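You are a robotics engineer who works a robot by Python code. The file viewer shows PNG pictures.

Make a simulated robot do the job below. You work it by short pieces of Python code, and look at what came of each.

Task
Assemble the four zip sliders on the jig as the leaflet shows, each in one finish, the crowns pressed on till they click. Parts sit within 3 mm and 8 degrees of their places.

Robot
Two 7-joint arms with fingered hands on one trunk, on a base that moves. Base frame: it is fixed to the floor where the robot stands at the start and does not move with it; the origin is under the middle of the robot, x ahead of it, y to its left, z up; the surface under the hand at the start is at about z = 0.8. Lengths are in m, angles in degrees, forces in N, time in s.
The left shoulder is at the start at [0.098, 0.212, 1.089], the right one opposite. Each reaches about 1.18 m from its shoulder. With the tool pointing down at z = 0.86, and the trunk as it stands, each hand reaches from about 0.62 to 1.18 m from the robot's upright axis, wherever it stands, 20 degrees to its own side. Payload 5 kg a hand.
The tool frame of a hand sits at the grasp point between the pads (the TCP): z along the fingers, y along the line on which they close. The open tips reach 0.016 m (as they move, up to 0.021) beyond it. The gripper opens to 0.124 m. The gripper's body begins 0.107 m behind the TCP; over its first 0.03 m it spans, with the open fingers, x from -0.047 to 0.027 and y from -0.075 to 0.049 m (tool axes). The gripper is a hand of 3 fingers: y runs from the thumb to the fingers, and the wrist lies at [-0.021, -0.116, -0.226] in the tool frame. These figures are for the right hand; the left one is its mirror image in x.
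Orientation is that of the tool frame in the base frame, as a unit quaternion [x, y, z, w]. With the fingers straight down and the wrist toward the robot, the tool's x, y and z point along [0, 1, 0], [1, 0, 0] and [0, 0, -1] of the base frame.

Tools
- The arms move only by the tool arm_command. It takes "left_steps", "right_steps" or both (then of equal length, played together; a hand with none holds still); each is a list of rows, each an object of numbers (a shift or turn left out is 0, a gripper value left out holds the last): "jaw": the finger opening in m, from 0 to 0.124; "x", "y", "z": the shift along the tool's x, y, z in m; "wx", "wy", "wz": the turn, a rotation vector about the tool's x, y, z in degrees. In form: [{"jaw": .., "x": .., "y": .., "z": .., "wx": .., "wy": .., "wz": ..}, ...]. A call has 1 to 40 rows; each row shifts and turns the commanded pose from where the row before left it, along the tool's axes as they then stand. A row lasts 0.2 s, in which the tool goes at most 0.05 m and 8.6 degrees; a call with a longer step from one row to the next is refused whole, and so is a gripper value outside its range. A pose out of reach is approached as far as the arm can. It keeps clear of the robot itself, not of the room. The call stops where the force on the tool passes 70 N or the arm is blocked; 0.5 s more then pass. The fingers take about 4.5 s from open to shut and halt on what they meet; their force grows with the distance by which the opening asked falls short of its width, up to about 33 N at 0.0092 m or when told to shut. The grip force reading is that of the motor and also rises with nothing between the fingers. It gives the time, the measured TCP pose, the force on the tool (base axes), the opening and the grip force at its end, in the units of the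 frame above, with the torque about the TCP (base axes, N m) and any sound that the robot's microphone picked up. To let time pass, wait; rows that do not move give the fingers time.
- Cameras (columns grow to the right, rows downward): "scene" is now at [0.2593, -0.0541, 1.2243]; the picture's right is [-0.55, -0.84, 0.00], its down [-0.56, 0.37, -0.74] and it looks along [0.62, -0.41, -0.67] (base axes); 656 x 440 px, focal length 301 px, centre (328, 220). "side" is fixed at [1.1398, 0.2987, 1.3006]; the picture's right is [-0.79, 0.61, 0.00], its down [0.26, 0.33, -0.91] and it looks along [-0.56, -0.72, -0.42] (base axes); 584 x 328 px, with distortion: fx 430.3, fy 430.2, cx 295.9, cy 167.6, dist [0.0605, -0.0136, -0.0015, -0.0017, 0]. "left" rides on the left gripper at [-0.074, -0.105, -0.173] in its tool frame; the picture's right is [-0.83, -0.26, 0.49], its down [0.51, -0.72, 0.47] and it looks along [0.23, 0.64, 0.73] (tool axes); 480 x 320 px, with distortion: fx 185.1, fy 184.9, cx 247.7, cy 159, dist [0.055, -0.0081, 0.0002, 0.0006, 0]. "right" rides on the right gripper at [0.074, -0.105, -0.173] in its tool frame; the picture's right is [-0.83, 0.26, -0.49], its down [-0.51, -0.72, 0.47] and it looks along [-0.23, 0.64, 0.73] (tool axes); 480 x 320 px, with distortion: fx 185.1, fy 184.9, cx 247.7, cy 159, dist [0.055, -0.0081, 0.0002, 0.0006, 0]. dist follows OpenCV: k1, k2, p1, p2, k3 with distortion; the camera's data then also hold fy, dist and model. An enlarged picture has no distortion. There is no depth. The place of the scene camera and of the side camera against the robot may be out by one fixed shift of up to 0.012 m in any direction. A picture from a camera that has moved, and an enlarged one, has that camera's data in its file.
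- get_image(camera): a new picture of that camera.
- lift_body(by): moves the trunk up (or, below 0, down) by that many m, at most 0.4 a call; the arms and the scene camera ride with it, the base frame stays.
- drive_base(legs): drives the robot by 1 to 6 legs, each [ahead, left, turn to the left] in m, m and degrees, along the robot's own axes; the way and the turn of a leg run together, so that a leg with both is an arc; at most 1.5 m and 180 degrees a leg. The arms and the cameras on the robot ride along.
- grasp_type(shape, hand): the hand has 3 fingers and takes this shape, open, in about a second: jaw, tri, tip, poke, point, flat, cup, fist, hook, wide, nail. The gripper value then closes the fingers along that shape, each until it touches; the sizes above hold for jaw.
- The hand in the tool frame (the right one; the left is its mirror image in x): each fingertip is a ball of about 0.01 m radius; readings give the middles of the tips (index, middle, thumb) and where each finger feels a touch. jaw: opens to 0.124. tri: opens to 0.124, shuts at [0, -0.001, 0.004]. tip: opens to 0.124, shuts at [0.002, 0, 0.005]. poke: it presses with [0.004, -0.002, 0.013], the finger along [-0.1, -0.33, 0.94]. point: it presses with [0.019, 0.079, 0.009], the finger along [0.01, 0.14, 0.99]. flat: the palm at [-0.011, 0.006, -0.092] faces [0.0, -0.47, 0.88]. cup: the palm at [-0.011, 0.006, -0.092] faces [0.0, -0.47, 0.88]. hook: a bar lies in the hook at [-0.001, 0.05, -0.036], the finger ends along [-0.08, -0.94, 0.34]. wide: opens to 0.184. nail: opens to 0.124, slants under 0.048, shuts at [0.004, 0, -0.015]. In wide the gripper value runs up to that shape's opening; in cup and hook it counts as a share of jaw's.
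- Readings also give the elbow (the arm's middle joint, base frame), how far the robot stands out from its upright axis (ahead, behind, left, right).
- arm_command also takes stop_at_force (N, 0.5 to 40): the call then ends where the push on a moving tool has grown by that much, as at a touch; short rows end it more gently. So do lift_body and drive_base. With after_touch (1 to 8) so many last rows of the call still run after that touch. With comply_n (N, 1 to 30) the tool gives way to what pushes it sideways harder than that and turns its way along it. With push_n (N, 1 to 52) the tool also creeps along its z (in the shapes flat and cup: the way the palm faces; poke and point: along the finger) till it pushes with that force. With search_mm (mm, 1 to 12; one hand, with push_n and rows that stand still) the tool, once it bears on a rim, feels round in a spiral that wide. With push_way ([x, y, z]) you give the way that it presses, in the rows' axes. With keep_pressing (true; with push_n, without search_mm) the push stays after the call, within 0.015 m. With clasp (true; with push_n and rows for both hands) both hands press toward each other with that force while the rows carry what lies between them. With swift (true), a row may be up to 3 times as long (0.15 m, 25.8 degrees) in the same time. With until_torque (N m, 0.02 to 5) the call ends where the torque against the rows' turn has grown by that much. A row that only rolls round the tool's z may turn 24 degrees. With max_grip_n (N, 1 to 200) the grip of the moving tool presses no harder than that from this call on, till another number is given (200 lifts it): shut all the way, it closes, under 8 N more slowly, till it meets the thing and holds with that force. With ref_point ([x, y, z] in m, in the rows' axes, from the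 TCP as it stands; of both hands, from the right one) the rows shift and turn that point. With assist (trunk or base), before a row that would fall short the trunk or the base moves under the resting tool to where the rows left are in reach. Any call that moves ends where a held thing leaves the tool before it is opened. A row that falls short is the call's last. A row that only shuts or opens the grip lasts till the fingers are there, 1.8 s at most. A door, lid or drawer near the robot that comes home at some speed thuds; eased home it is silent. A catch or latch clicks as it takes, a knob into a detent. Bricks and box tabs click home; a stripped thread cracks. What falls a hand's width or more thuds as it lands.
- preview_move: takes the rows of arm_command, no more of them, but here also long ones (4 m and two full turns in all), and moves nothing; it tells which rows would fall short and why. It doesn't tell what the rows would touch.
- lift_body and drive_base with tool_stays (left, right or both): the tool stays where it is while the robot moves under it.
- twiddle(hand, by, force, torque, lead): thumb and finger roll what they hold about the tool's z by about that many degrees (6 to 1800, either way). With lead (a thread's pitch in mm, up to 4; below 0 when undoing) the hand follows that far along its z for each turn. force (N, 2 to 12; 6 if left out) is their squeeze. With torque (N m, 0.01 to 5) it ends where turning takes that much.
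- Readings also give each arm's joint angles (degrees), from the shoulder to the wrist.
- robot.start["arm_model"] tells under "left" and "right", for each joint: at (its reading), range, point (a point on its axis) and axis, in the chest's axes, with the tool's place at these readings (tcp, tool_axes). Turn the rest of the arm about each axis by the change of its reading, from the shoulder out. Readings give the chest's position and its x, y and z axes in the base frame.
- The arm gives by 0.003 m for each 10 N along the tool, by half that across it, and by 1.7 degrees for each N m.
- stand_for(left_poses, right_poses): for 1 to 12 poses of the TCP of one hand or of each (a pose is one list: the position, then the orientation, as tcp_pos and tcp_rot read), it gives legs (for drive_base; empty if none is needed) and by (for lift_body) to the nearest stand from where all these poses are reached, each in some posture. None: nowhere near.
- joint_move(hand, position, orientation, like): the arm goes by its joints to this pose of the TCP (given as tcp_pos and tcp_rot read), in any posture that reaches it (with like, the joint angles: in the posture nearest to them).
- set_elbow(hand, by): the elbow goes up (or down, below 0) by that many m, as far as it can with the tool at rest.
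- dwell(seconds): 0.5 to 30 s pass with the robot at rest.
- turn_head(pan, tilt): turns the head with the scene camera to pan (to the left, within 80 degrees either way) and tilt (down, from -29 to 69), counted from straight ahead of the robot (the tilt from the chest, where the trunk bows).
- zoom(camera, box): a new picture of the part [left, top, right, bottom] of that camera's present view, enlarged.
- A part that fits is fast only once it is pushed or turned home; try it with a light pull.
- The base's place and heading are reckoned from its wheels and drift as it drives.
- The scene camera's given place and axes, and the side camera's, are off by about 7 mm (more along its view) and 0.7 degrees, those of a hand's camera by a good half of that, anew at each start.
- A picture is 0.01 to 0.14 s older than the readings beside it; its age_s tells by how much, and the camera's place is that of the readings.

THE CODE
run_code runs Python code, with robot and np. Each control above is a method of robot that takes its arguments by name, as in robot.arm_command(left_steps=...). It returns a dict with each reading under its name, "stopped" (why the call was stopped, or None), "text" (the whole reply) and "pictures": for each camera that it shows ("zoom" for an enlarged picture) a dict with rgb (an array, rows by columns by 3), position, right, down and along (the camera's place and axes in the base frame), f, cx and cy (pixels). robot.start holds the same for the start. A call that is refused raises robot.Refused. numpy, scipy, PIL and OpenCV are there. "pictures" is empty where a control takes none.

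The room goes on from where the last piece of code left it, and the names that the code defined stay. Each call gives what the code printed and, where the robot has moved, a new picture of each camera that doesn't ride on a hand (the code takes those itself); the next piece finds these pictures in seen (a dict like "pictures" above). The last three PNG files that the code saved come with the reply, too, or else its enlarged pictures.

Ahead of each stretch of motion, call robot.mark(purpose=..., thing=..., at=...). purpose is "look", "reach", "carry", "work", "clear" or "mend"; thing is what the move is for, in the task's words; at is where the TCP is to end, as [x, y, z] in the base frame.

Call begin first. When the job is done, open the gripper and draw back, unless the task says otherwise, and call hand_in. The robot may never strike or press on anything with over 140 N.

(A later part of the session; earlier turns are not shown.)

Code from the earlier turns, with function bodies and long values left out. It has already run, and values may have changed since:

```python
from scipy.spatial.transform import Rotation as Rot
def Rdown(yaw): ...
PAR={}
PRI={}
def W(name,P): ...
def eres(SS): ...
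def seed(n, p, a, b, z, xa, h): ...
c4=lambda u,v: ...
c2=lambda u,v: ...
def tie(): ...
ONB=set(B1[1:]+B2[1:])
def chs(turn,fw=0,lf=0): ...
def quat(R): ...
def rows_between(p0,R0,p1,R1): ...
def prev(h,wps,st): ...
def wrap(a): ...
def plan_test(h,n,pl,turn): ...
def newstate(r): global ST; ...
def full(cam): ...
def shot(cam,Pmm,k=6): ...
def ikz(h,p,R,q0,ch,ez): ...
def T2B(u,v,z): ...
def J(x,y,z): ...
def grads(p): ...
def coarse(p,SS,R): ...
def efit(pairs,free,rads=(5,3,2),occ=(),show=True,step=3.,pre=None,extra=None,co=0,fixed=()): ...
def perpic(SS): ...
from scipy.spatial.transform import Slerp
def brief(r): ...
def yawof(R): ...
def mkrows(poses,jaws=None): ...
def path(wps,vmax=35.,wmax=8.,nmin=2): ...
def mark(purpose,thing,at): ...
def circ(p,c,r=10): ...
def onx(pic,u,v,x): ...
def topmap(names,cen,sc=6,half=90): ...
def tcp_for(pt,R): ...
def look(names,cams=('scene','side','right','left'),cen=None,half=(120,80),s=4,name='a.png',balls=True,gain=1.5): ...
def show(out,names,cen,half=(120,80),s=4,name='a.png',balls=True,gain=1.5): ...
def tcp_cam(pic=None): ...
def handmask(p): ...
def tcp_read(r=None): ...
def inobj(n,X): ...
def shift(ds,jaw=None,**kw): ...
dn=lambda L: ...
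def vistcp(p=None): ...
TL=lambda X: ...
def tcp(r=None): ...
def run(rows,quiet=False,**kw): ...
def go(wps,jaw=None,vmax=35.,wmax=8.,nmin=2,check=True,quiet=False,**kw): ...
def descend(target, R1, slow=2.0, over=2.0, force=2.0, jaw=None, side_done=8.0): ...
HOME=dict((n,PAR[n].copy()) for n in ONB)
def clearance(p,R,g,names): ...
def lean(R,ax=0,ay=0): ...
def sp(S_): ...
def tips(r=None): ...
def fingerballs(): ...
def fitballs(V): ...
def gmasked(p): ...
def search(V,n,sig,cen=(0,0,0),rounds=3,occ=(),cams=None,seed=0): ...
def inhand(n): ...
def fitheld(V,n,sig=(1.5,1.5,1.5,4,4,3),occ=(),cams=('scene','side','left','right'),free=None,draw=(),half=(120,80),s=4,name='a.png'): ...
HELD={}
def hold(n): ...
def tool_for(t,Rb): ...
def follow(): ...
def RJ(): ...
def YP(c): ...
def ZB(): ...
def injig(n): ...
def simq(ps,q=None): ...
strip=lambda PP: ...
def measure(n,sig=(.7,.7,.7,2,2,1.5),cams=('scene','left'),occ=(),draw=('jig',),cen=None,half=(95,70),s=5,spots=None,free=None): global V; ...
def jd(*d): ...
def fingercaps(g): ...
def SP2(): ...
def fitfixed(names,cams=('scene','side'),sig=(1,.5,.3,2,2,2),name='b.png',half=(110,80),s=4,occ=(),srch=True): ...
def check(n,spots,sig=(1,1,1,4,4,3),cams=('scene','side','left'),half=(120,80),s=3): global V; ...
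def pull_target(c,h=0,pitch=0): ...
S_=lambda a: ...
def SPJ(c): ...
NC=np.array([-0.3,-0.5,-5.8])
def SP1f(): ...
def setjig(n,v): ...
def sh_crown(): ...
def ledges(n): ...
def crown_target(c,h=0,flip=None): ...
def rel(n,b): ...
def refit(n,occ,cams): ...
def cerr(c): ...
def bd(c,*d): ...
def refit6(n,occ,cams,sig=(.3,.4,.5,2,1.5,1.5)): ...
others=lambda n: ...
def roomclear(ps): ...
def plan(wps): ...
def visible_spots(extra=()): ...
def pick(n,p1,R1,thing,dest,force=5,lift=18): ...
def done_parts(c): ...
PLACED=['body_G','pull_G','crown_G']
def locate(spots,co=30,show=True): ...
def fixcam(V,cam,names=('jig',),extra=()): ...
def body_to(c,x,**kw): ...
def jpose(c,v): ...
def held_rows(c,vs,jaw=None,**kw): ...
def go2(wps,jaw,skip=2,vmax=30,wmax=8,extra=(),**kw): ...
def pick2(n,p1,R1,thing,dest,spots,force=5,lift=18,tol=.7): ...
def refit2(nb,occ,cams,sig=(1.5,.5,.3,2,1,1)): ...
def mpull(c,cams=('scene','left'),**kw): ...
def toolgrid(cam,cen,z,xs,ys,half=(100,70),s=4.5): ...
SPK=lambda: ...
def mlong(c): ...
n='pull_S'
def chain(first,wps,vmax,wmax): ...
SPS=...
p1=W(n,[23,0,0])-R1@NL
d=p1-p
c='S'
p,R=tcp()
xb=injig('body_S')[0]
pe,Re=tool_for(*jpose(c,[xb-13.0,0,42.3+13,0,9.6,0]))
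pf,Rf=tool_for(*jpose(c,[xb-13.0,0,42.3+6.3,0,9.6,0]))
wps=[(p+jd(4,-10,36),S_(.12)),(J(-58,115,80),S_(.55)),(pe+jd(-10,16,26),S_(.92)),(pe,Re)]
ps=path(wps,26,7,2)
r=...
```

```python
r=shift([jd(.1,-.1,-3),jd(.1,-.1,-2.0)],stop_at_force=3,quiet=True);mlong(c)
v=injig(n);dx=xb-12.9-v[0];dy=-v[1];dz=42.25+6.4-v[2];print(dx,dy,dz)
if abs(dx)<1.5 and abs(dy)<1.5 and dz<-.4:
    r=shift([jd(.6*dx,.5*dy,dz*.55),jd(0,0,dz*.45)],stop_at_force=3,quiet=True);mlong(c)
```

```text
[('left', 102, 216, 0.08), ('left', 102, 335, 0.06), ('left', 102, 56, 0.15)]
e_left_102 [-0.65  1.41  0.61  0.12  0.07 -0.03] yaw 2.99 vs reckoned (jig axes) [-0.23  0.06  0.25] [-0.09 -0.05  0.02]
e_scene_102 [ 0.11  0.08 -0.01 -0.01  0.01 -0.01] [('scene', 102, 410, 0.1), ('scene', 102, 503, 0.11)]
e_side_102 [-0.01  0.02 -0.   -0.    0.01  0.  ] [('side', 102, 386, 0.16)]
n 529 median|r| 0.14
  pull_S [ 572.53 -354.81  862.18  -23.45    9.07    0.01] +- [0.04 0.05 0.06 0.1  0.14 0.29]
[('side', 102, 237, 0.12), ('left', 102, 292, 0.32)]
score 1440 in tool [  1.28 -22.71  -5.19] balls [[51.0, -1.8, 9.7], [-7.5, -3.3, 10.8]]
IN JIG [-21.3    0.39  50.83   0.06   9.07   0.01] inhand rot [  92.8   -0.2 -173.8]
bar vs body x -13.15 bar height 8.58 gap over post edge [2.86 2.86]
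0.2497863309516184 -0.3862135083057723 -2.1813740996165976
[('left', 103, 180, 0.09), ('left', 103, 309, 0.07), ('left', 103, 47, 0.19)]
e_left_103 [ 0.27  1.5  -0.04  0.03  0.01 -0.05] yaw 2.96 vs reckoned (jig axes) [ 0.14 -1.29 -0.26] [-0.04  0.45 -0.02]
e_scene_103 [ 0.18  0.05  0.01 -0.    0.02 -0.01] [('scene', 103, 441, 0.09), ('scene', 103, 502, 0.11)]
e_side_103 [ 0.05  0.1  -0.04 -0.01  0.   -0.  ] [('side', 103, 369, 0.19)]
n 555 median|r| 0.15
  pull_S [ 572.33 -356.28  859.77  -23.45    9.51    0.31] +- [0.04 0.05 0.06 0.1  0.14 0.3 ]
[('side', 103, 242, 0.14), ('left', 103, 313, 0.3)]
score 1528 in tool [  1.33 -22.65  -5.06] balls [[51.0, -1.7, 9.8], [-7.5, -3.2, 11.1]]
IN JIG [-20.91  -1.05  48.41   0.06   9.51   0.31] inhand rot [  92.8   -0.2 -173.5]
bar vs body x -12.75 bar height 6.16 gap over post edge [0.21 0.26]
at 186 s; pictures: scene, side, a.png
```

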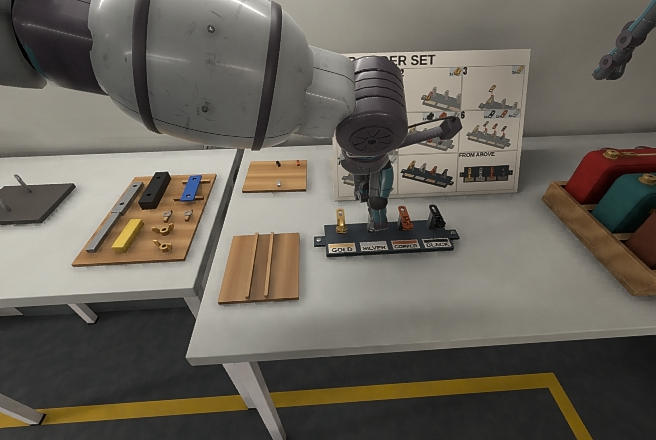

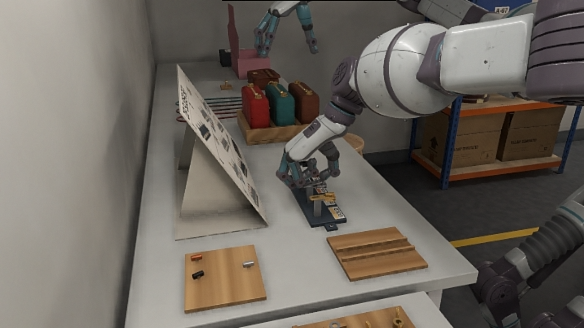

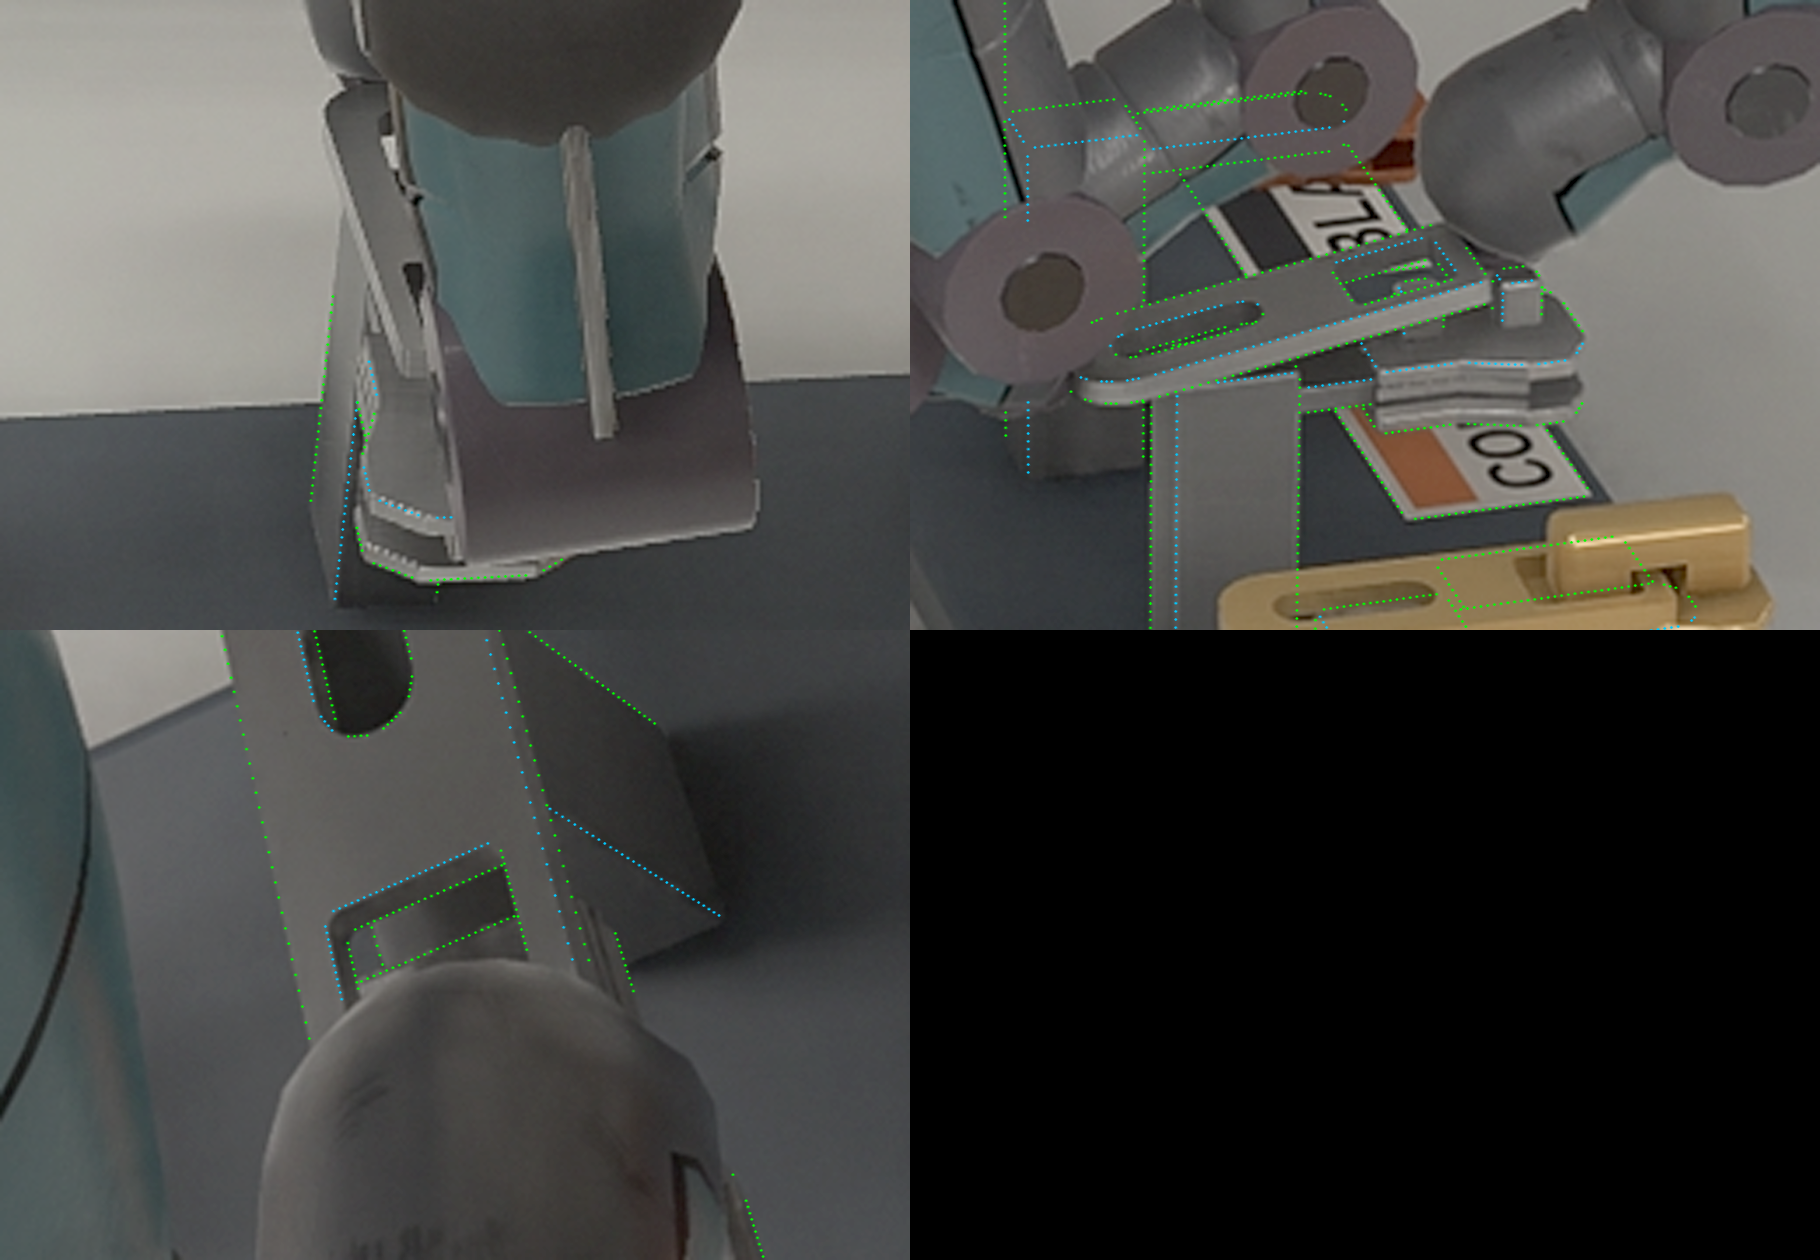

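```python
r=shift([jd(0,1.1,.2)],quiet=True);mlong(c)
```

```text
[('left', 104, 184, 0.07), ('left', 104, 307, 0.06), ('left', 104, 52, 0.18)]
e_left_104 [ 0.08  0.52 -0.36  0.1  -0.   -0.04] yaw 3.01 vs reckoned (jig axes) [ 0.12 -0.34 -0.72] [0.12 0.02 0.02]
e_scene_104 [ 0.13  0.03 -0.02  0.    0.02 -0.01] [('scene', 104, 449, 0.1), ('scene', 104, 501, 0.1)]
e_side_104 [ 0.02 -0.03 -0.04 -0.01  0.    0.01] [('side', 104, 361, 0.17)]
n 560 median|r| 0.14
  pull_S [ 572.67 -355.7   859.28  -23.41    9.29   -0.08] +- [0.04 0.05 0.07 0.1  0.14 0.3 ]
[('side', 104, 245, 0.14), ('left', 104, 315, 0.28)]
score 1527 in tool [  1.26 -22.7   -5.07] balls [[51.1, -1.7, 9.6], [-7.4, -3.4, 11.2]]
IN JIG [-20.83  -0.38  47.93   0.1    9.29  -0.08] inhand rot [  92.8    0.  -174. ]
bar vs body x -12.67 bar height 5.68 gap over post edge [-0.1  -0.11]
at 187 s; pictures: scene, side, a.png
```

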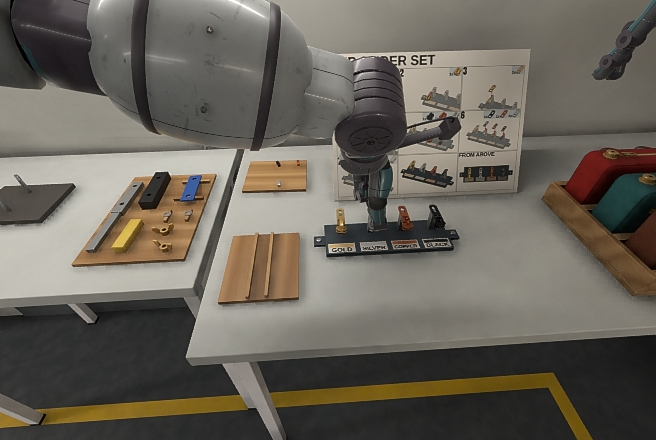

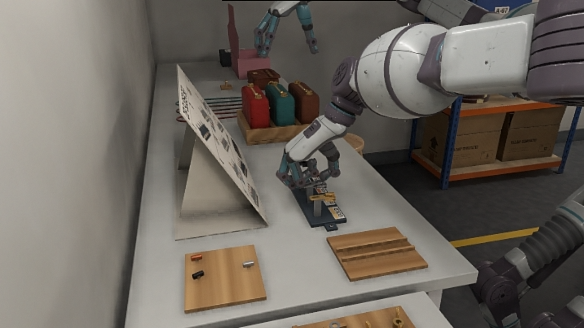

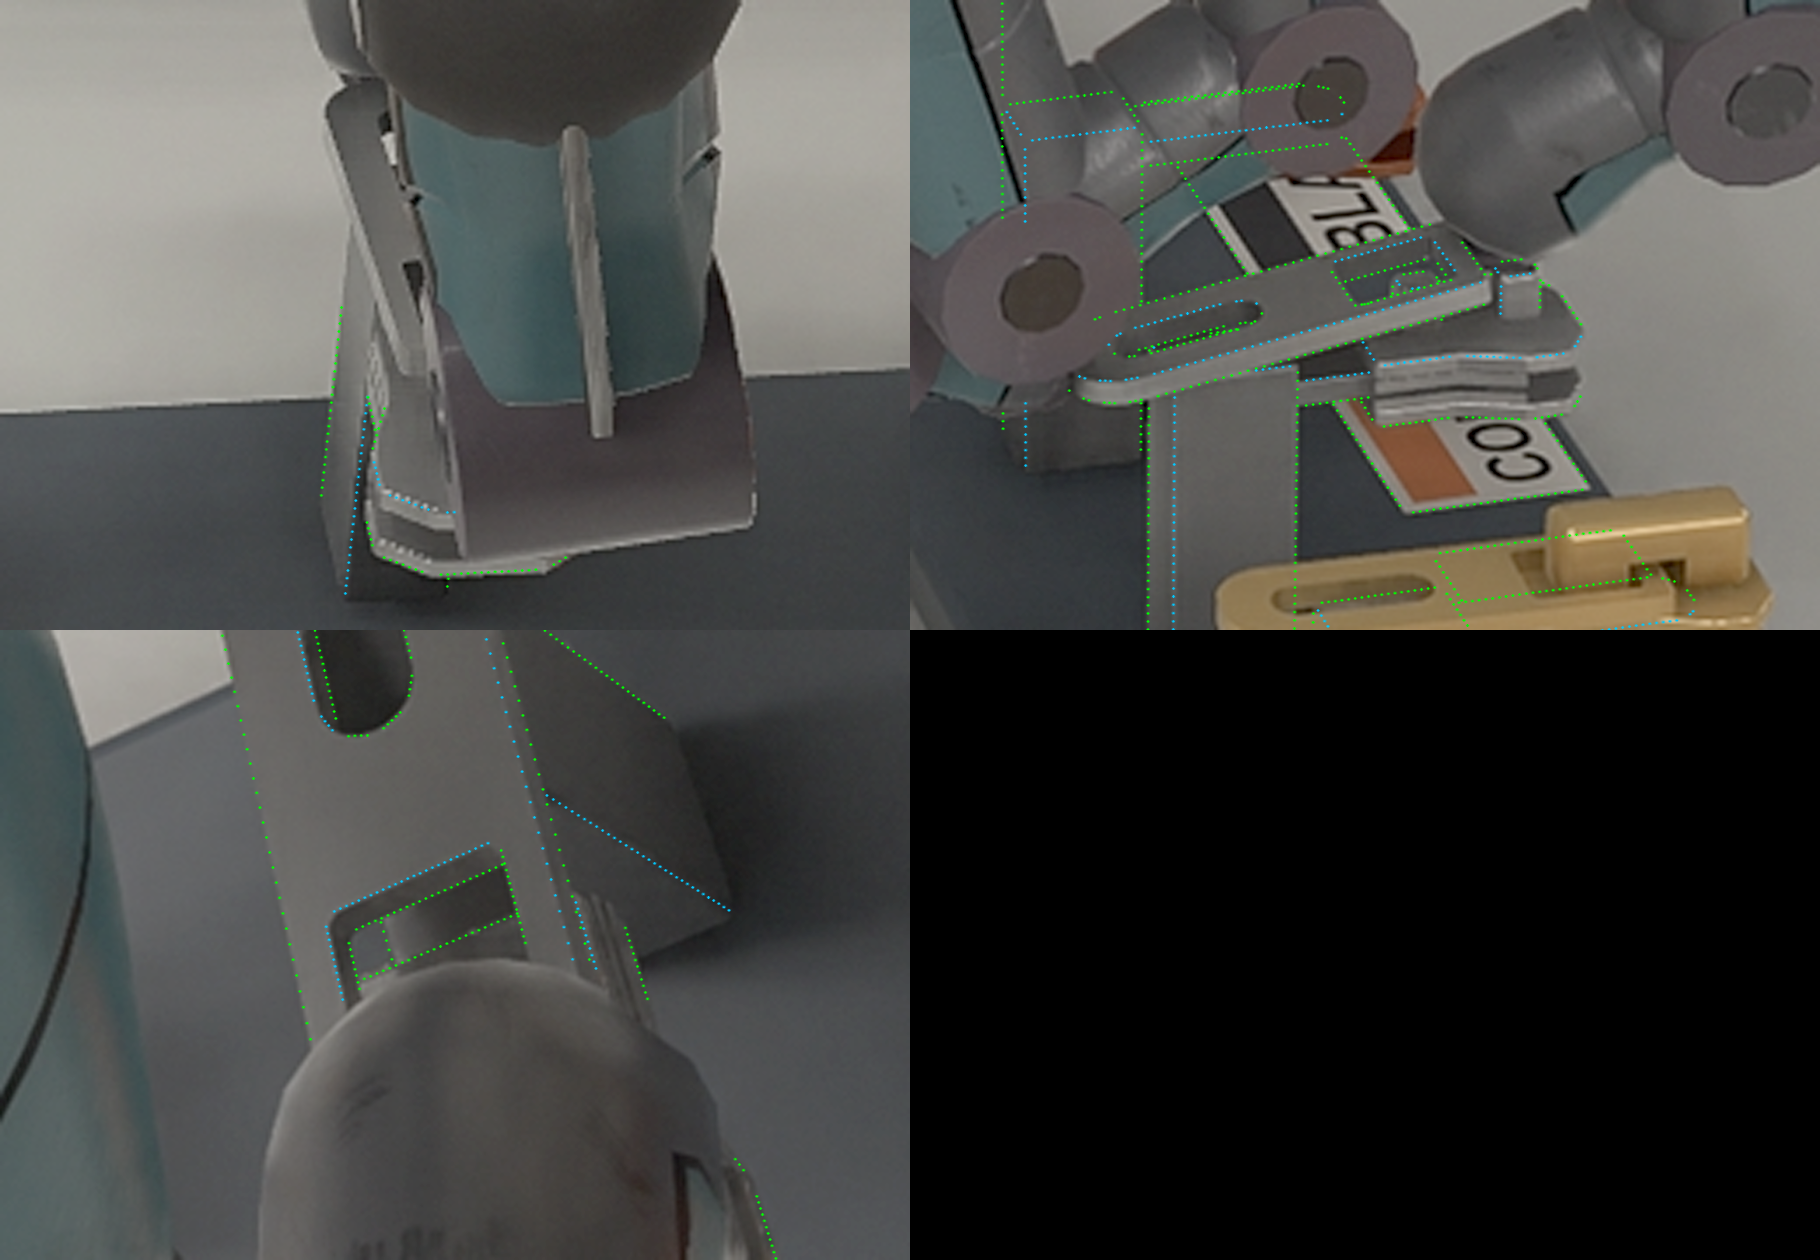

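```python
mark('clear','silver pull',tcp()[0]+[0,0,20])
p,R=tcp();r=run(mkrows([(p+jd(0,.15,1.0),R)],[None])+[dict(jaw=0.047)]);HELD.clear()
setjig(n,[-21.4,-.4,42.3,0,0,0]);PLACED.append(n)
locate(SPJ(c));fitfixed([n,'body_S'],cams=('side','left'),sig=(1.2,1,.3,2,1,1),half=(130,90),s=3.5,name='a.png');
```

```text
t: 187.9
left_tcp_pos: [0.5931, -0.3636, 0.8508]
left_tcp_rot: [0.816, 0.571, -0.088, -0.04]
left_ft_force: [-0.4, -0.3, 0.0]
left_torque: [0.0, 0.03, -0.02]
left_finger_gap: 0.0469
left_grip_force: 0.1
left_fingertips: [[-0.0034, 0.0334, -0.0137], [0.0134, -0.0038, -0.0578], [-0.0027, -0.0341, -0.0159]]
left_joint angles: [143.2, 17.8, -108.8, 109.2, 72.3, -68.2, 98.8]
left_elbow: [0.627, 0.1212, 1.2193]
left joints allow a turn about the tool's z of: [240.0, -130.0]
chest position: [0.0777, -0.0287, 1.101]
stopped: None
[('left', 105, 166, 0.07), ('left', 105, 298, 0.06), ('left', 105, 36, 0.14)]
e_left_105 [-0.74  1.51 -0.62  0.16  0.09 -0.03] yaw 3.02 vs reckoned (jig axes) [-1.03  0.13  0.01] [0.01 0.03 0.01]
e_side_105 [ 0.01  0.07 -0.03 -0.01  0.    0.01] [('side', 105, 366, 0.16)]
[('side', 105, 237, 0.16), ('left', 105, 345, 0.32)]
pull_S IN JIG [-22.91   0.06  42.35   0.23   0.15   0.43]
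[('side', 105, 99, 0.31), ('left', 105, 60, 0.14)]
body_S IN JIG [-7.99 -0.1  34.54 -0.96  0.26 -0.5 ]
at 188 s; pictures: scene, side, a.png
```

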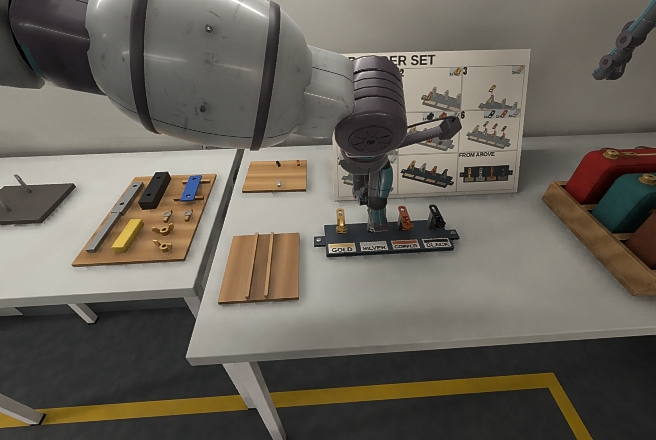

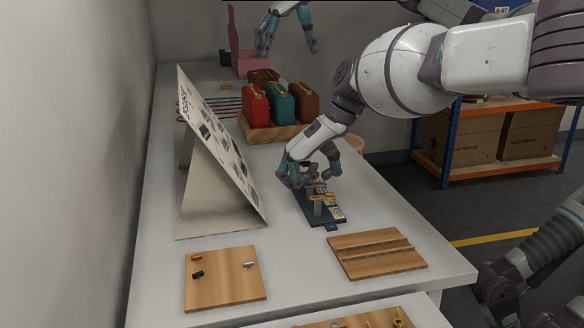

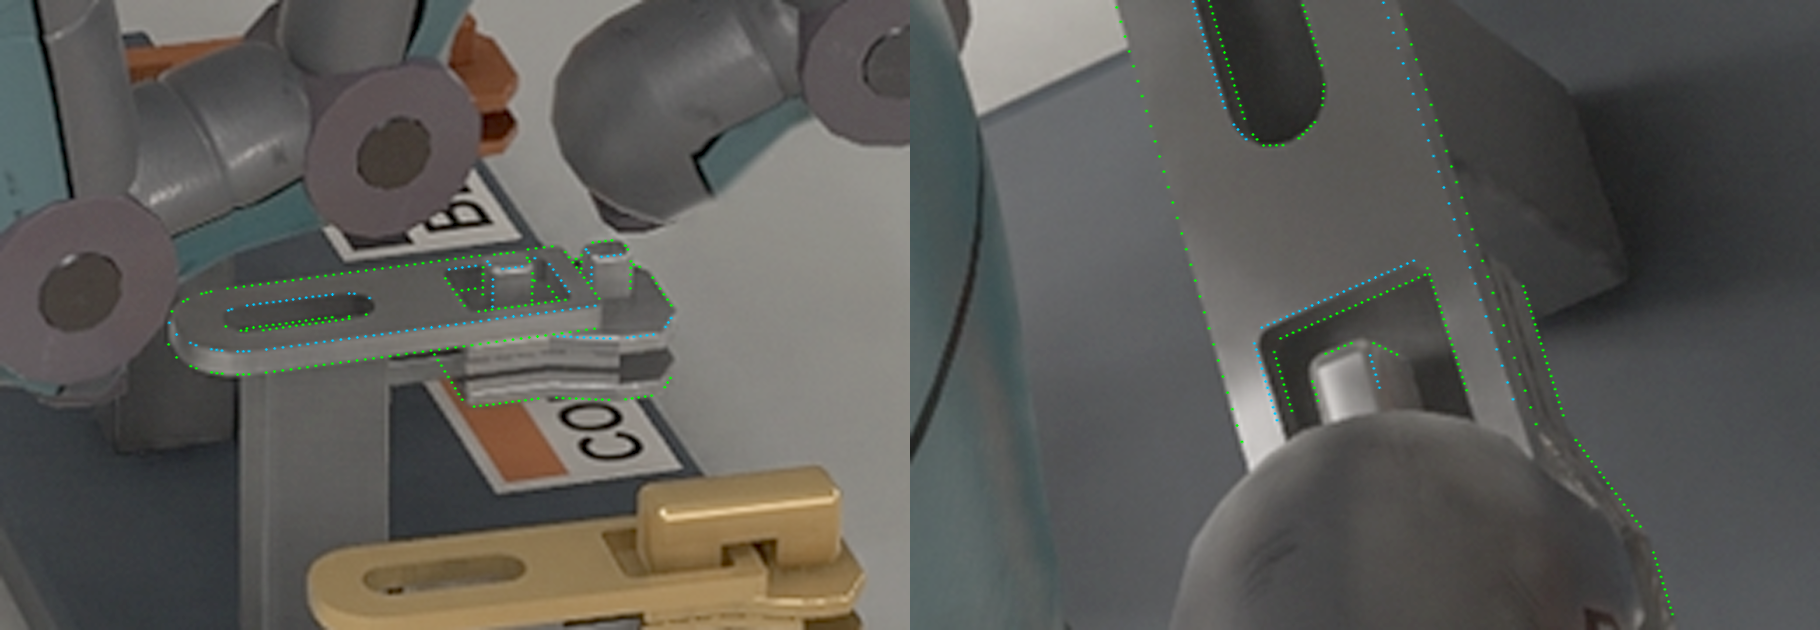

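```python
setjig('body_S',[-8.1,-.05,34.55,-.85,.3,-.3])
for m,ay in(('crown_S',-6),('crown_C',-6),('crown_C',-10),('crown_K',-8),('crown_K',-12)):
    Rr=lean(Rdown(PAR[m][3]+5),0,ay);pp=W(m,[0,0,5.0])-Rr@NC;print(m,ay,roomclear([(pp,Rr),(pp+[0,0,30],Rr)]),clearance(pp,Rr,25,others(m)))
n='crown_S';R1=lean(Rdown(PAR[n][3]+5),0,-6);p1=W(n,[0,0,5.0])-R1@NC
p,R=tcp();sl=Slerp([0,1],Rot.from_matrix([R,R1]))
first=[(p+jd(1.5,0,4),R),(p+jd(3.5,0,13),R)]
wps=[(p+jd(8,6,32),S_(.05)),(p+jd(28,36,40),S_(.2)),(J(100,140,66),S_(.65)),(p1+jd(-12,-12,36),S_(.95)),(p1+[0,0,13],R1)]
ps=chain(first,wps,30,8);print(roomclear(ps),np.round(simq(ps)[-1][0]))
for q in ps: print(np.round(inobj('jig',q[0]),1),round(yawof(q[1]),1),clearance(q[0],q[1],40,PLACED))
t=robot.preview_move(left_steps=mkrows(ps+[(p1-jd(0,0,2),R1)],[None]*(len(ps)+1)))['text'];print(t)
if 'every row' in t and min(roomclear(ps))>15:
    mark('reach','silver crown',p1);r=run(mkrows(ps,[None]*3+[0.025]*(len(ps)-3)))
    locate(visible_spots());V=look([n],cams=('scene','side','right','left'),cen=W(n,[0,0,8]),s=3);print(np.round((p1-tcp()[0])@Rdown(PAR[n][3]),2))
```

```text
crown_S -6 [158, 104, 128, 125] {}
crown_C -6 [71, 19, 43, 51] {}
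crown_C -10 [83, 24, 43, 52] {}
crown_K -8 [90, 16, 50, 63] {}
crown_K -12 [103, 29, 51, 66] {}
[163, 110, 40, 68] [ 140.   30. -115.   96.   62.  -58.   88.]
[ 1.3 29.3 44.3] 3.0 {'pull_S': 4.2}
[ 3.3 29.3 53.3] 3.0 {}
[ 5.7 32.4 67.5] 3.2 {}
[18.5 52.  78.8] 4.0 {}
[36.8 76.  79.9] 4.9 {}
[56.8 97.3 77. ] 5.7 {}
[ 77.8 118.   72.1] 6.6 {}
[ 98.4 138.3  66.5] 7.5 {}
[118.9 159.3  60. ] 8.1 {}
[139.7 180.5  51.2] 8.8 {}
[158.4 199.5  39.5] 9.4 {}
[172.7 213.9  21.8] 9.9 {}
[177.8 218.9   9.9] 10.0 {}
every row is in reach
left fingertips at the last pose, as now bent (base frame): [[0.864, -0.27, 0.82], [0.833, -0.242, 0.862], [0.799, -0.255, 0.822]]
t: 191.0
left_tcp_pos: [0.8325, -0.2611, 0.822]
left_tcp_rot: [0.784, 0.618, -0.039, 0.035]
left_ft_force: [-0.5, 0.6, -1.1]
left_torque: [-0.01, 0.02, 0.0]
left_finger_gap: 0.0257
left_grip_force: 0.0
left_fingertips: [[-0.0058, 0.0217, -0.015], [0.0137, -0.0039, -0.0572], [-0.0034, -0.0241, -0.0176]]
left_joint angles: [139.5, 30.4, -114.4, 96.2, 61.1, -57.5, 87.7]
left_elbow: [0.6318, 0.2235, 1.1753]
left joints allow a turn about the tool's z of: [210.0, -130.0]
chest position: [0.0777, -0.0287, 1.1008]
stopped: None
[('left', 106, 133, 0.24), ('left', 106, 171, 0.26), ('left', 106, 173, 0.22)]
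e_left_106 [ 0.51 -0.07  0.24 -0.1  -0.12 -0.14] yaw 10.0 vs reckoned (jig axes) [ 2.62 -0.13 -0.01] [-0.05 -0.52 -0.03]
[ 0.36 -2.6  12.99]
at 191 s; pictures: scene, side, a.png
```

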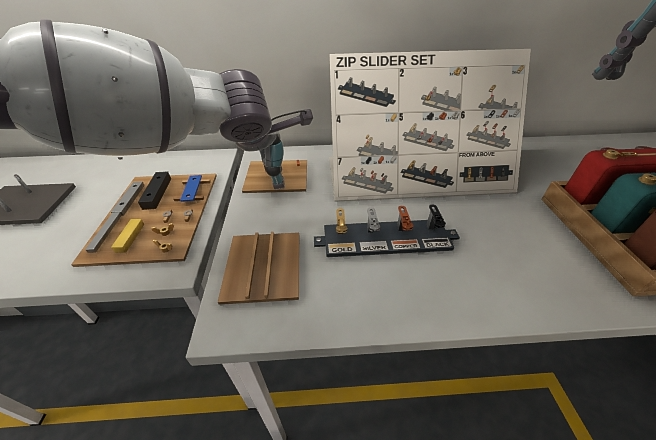

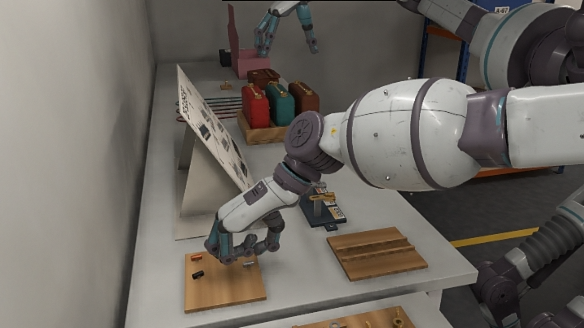

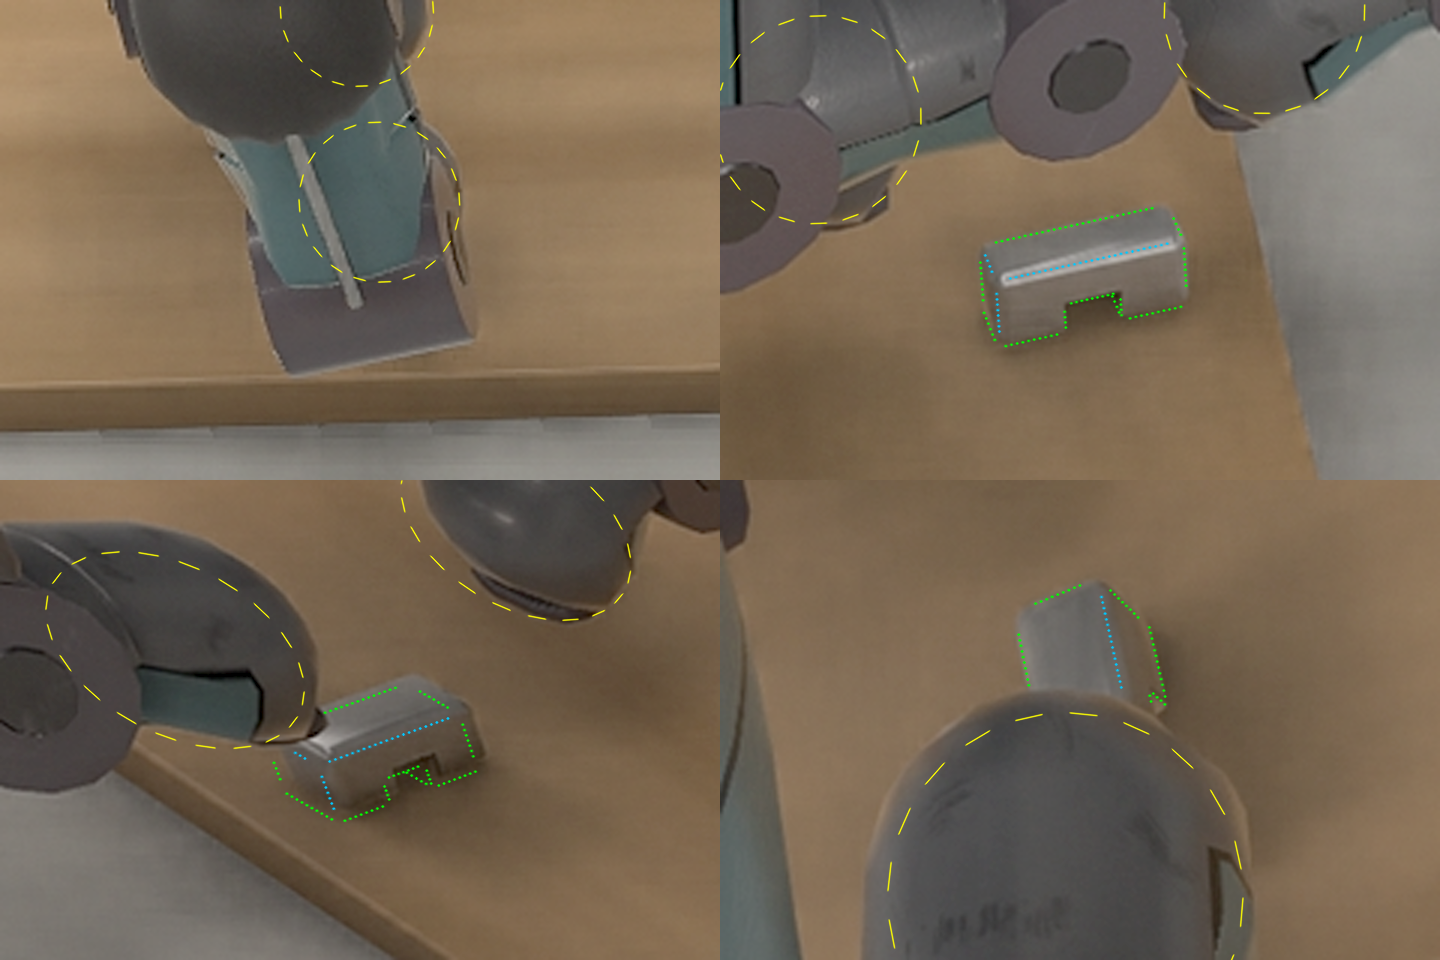

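```python
ok=pick2(n,p1,R1,'silver crown',J(-20,30,42),visible_spots,force=4,lift=14,tol=.9);print(ok)
if ok: check(n,visible_spots(),(1.2,1,1,4,4,6),cams=('side','left'),half=(120,90),s=3.5)
```

```text
rows 5 read err mm [-0.71 -0.19  1.69] deg [ 0.08 -0.05  0.09]
[('left', 107, 139, 0.3), ('left', 107, 174, 0.22)]
e_left_107 [-0.18 -0.47 -0.84 -0.16  0.02 -0.06] yaw 10.06 vs reckoned (jig axes) [-0.33 -1.52  0.74] [-0.06 -0.06  0.03]
left to go (tool axes) [1.51 0.59 0.58]
{'left_touch': [[0.0005, 0.0081, -0.0063], None, [0.0025, -0.0118, -0.0063]], 'left_finger_gap': 0.0118, 'left_grip_force': 4.1, 'left_mean force': [-0.09, -0.27, 0.61]}
t: 195.1
left_tcp_pos: [0.8297, -0.2582, 0.8211]
left_tcp_rot: [0.784, 0.618, -0.042, 0.031]
left_ft_force: [-0.6, -0.8, -0.8]
left_torque: [0.02, 0.0, 0.02]
left_finger_gap: 0.0115
left_grip_force: 3.4
left_fingertips: [[-0.0046, 0.0154, -0.0141], [0.0126, -0.0041, -0.0662], [-0.004, -0.0201, -0.0154]]
left_touch: [[0.0016, 0.0069, -0.0063], -, [0.0022, -0.012, -0.0061]]
left_joint angles: [139.9, 30.5, -114.6, 96.5, 61.7, -57.6, 87.5]
left_elbow: [0.6332, 0.2236, 1.1778]
left joints allow a turn about the tool's z of: [210.0, -130.0]
chest position: [0.0778, -0.0287, 1.1002]
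stopped: None
True
[('left', 109, 96, 0.21), ('left', 109, 137, 0.25), ('left', 109, 173, 0.18)]
e_left_109 [ 0.44  0.71 -0.5  -0.04 -0.09  0.02] yaw 10.07 vs reckoned (jig axes) [-0.72  0.84 -1.13] [0.03 0.03 0.01]
n 176 median|r| 0.31
  crown_S [ 827.6  -258.83  821.82  -18.69   -0.73    5.26] +- [0.07 0.13 0.07 0.86 0.79 1.05]
[('side', 109, 122, 0.43), ('left', 109, 54, 0.52)]
score 463 in tool [ 0.8  -2.65 -0.79] balls [[17.7, -2.1, 13.8], [-16.9, -1.8, 15.9]]
inhand rot [  95.2    0.2 -168.7]
at 195 s; pictures: scene, side, a.png
```

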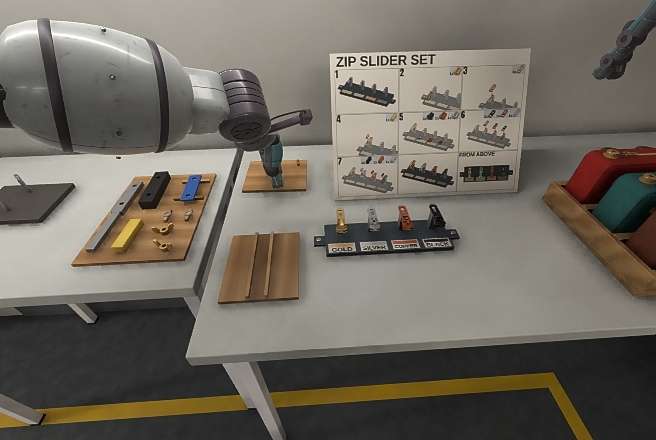

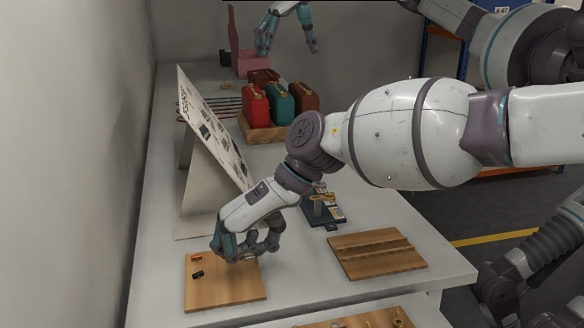

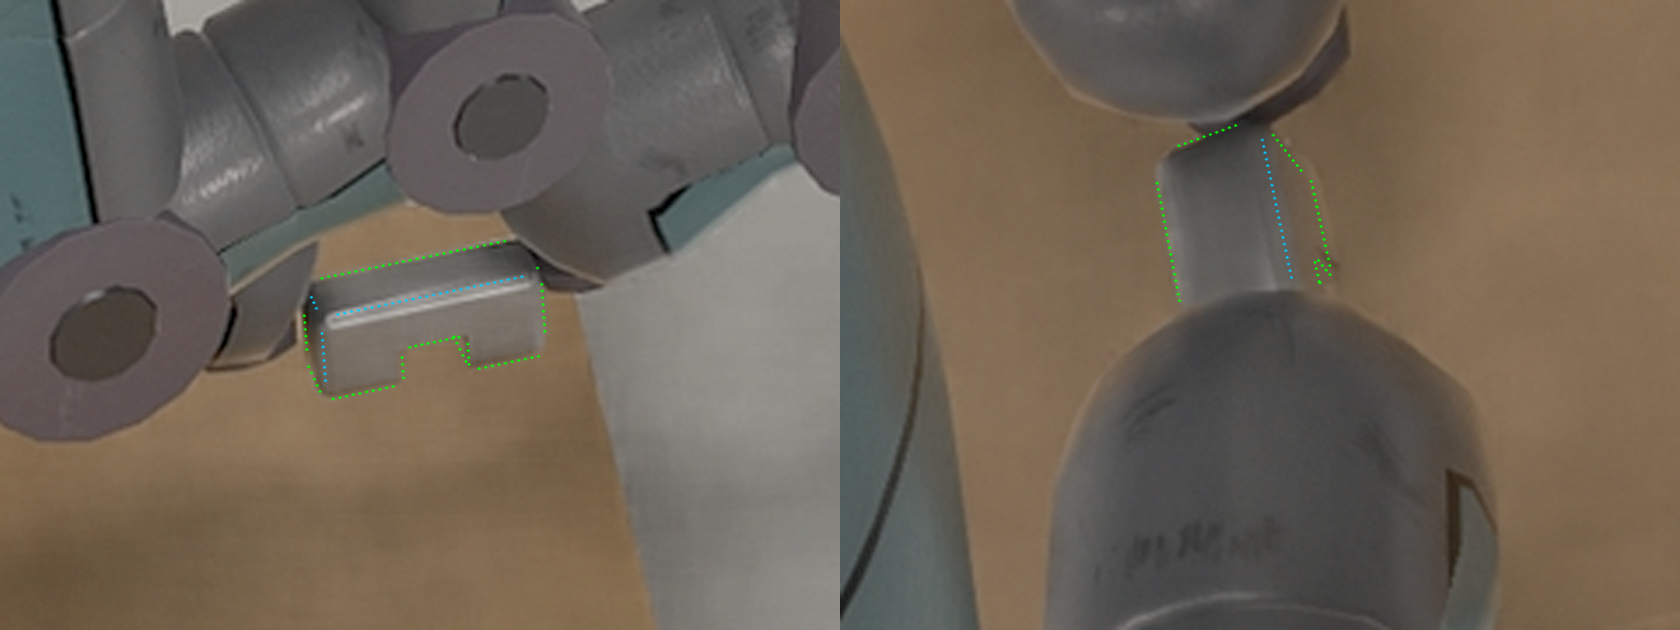

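```python
PAR[n][5]=1.0;PRI[n]=(PAR[n].copy(),np.array([.5,.5,.5,2,2,1.]));SS=efit([(V[k],[n]) for k in V],{n:[0,1,2,3,4]},(3,2,1.5),step=2,show=False);del PRI[n];perpic(SS);print(PAR[n]);hold(n)
c='S';p,R=tcp()
pe,Re=tool_for(*crown_target(c,12.5));pf,Rf=tool_for(*crown_target(c,0));sl=Slerp([0,1],Rot.from_matrix([R,Re]))
wps=[(p+jd(-16,-14,30),S_(.1)),(J(75,130,80),S_(.55)),(pe+jd(16,16,26),S_(.92)),(pe,Re)]
ps=path(wps,28,7,2)
for q in ps: print(np.round(inobj('jig',q[0]),1),round(yawof(q[1]),1),clearance(q[0],q[1],12,PLACED))
if plan(wps):
    mark('carry','silver crown',pf)
    r=go(wps,vmax=28,wmax=7)
    locate(SPJ(c));follow();V=look([n,'body_S','pull_S'],cams=('scene','side','right','left'),cen=W(n,[0,0,-4]),half=(130,90),s=3.5,balls=False)
```

```text
[('side', 109, 127, 0.5), ('left', 109, 52, 0.37)]
[ 827.4258 -259.1264  821.7605  -19.4115    0.0786    1.    ]
[172.6 215.9  20.5] 9.9 {}
[160.8 205.5  40. ] 9.6 {}
[145.5 192.4  52.8] 9.1 {}
[127.3 176.9  64.2] 8.6 {}
[107.7 159.9  73.2] 8.1 {}
[ 88.  142.3  78.7] 7.7 {}
[ 69.6 124.6  80. ] 7.2 {}
[ 51.2 105.   80.1] 6.8 {}
[32.9 84.2 80.1] 6.4 {}
[15.6 64.3 80.1] 6.0 {}
[ 0.3 47.4 80.2] 5.6 {}
[-12.3  34.7  65.6] 5.3 {}
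[-17.2  29.9  54.2] 5.1 {}
room [170, 121, 56, 86] q [ 145.   18. -109.  117.   61.  -72.  111.] min elbow z 1.18 True
t: 198.1
left_tcp_pos: [0.5784, -0.3552, 0.8682]
left_tcp_rot: [0.81, 0.584, -0.054, 0.033]
left_ft_force: [0.3, 0.9, -0.2]
left_torque: [0.0, 0.01, 0.0]
left_finger_gap: 0.0115
left_grip_force: 3.3
left_fingertips: [[-0.0046, 0.0154, -0.0141], [0.0126, -0.0041, -0.0662], [-0.004, -0.0201, -0.0154]]
left_touch: [[0.0011, 0.0078, -0.0063], -, [0.0012, -0.0128, -0.0058]]
left_joint angles: [145.0, 18.4, -109.1, 117.0, 61.7, -72.2, 110.7]
left_elbow: [0.6213, 0.1239, 1.2293]
left joints allow a turn about the tool's z of: [60.0, -120.0]
chest position: [0.0778, -0.0285, 1.1008]
stopped: None
rows 13 read err mm [ 1.15 -0.51  2.73] deg [0.14 0.2  0.03]
[('left', 110, 185, 0.05), ('left', 110, 323, 0.06), ('left', 110, 64, 0.08)]
e_left_110 [-0.27  1.41  0.57  0.03  0.1   0.01] yaw 5.16 vs reckoned (jig axes) [0.1  1.16 3.1 ] [0.04 0.35 0.04]
at 198 s; pictures: scene, side, a.png
```

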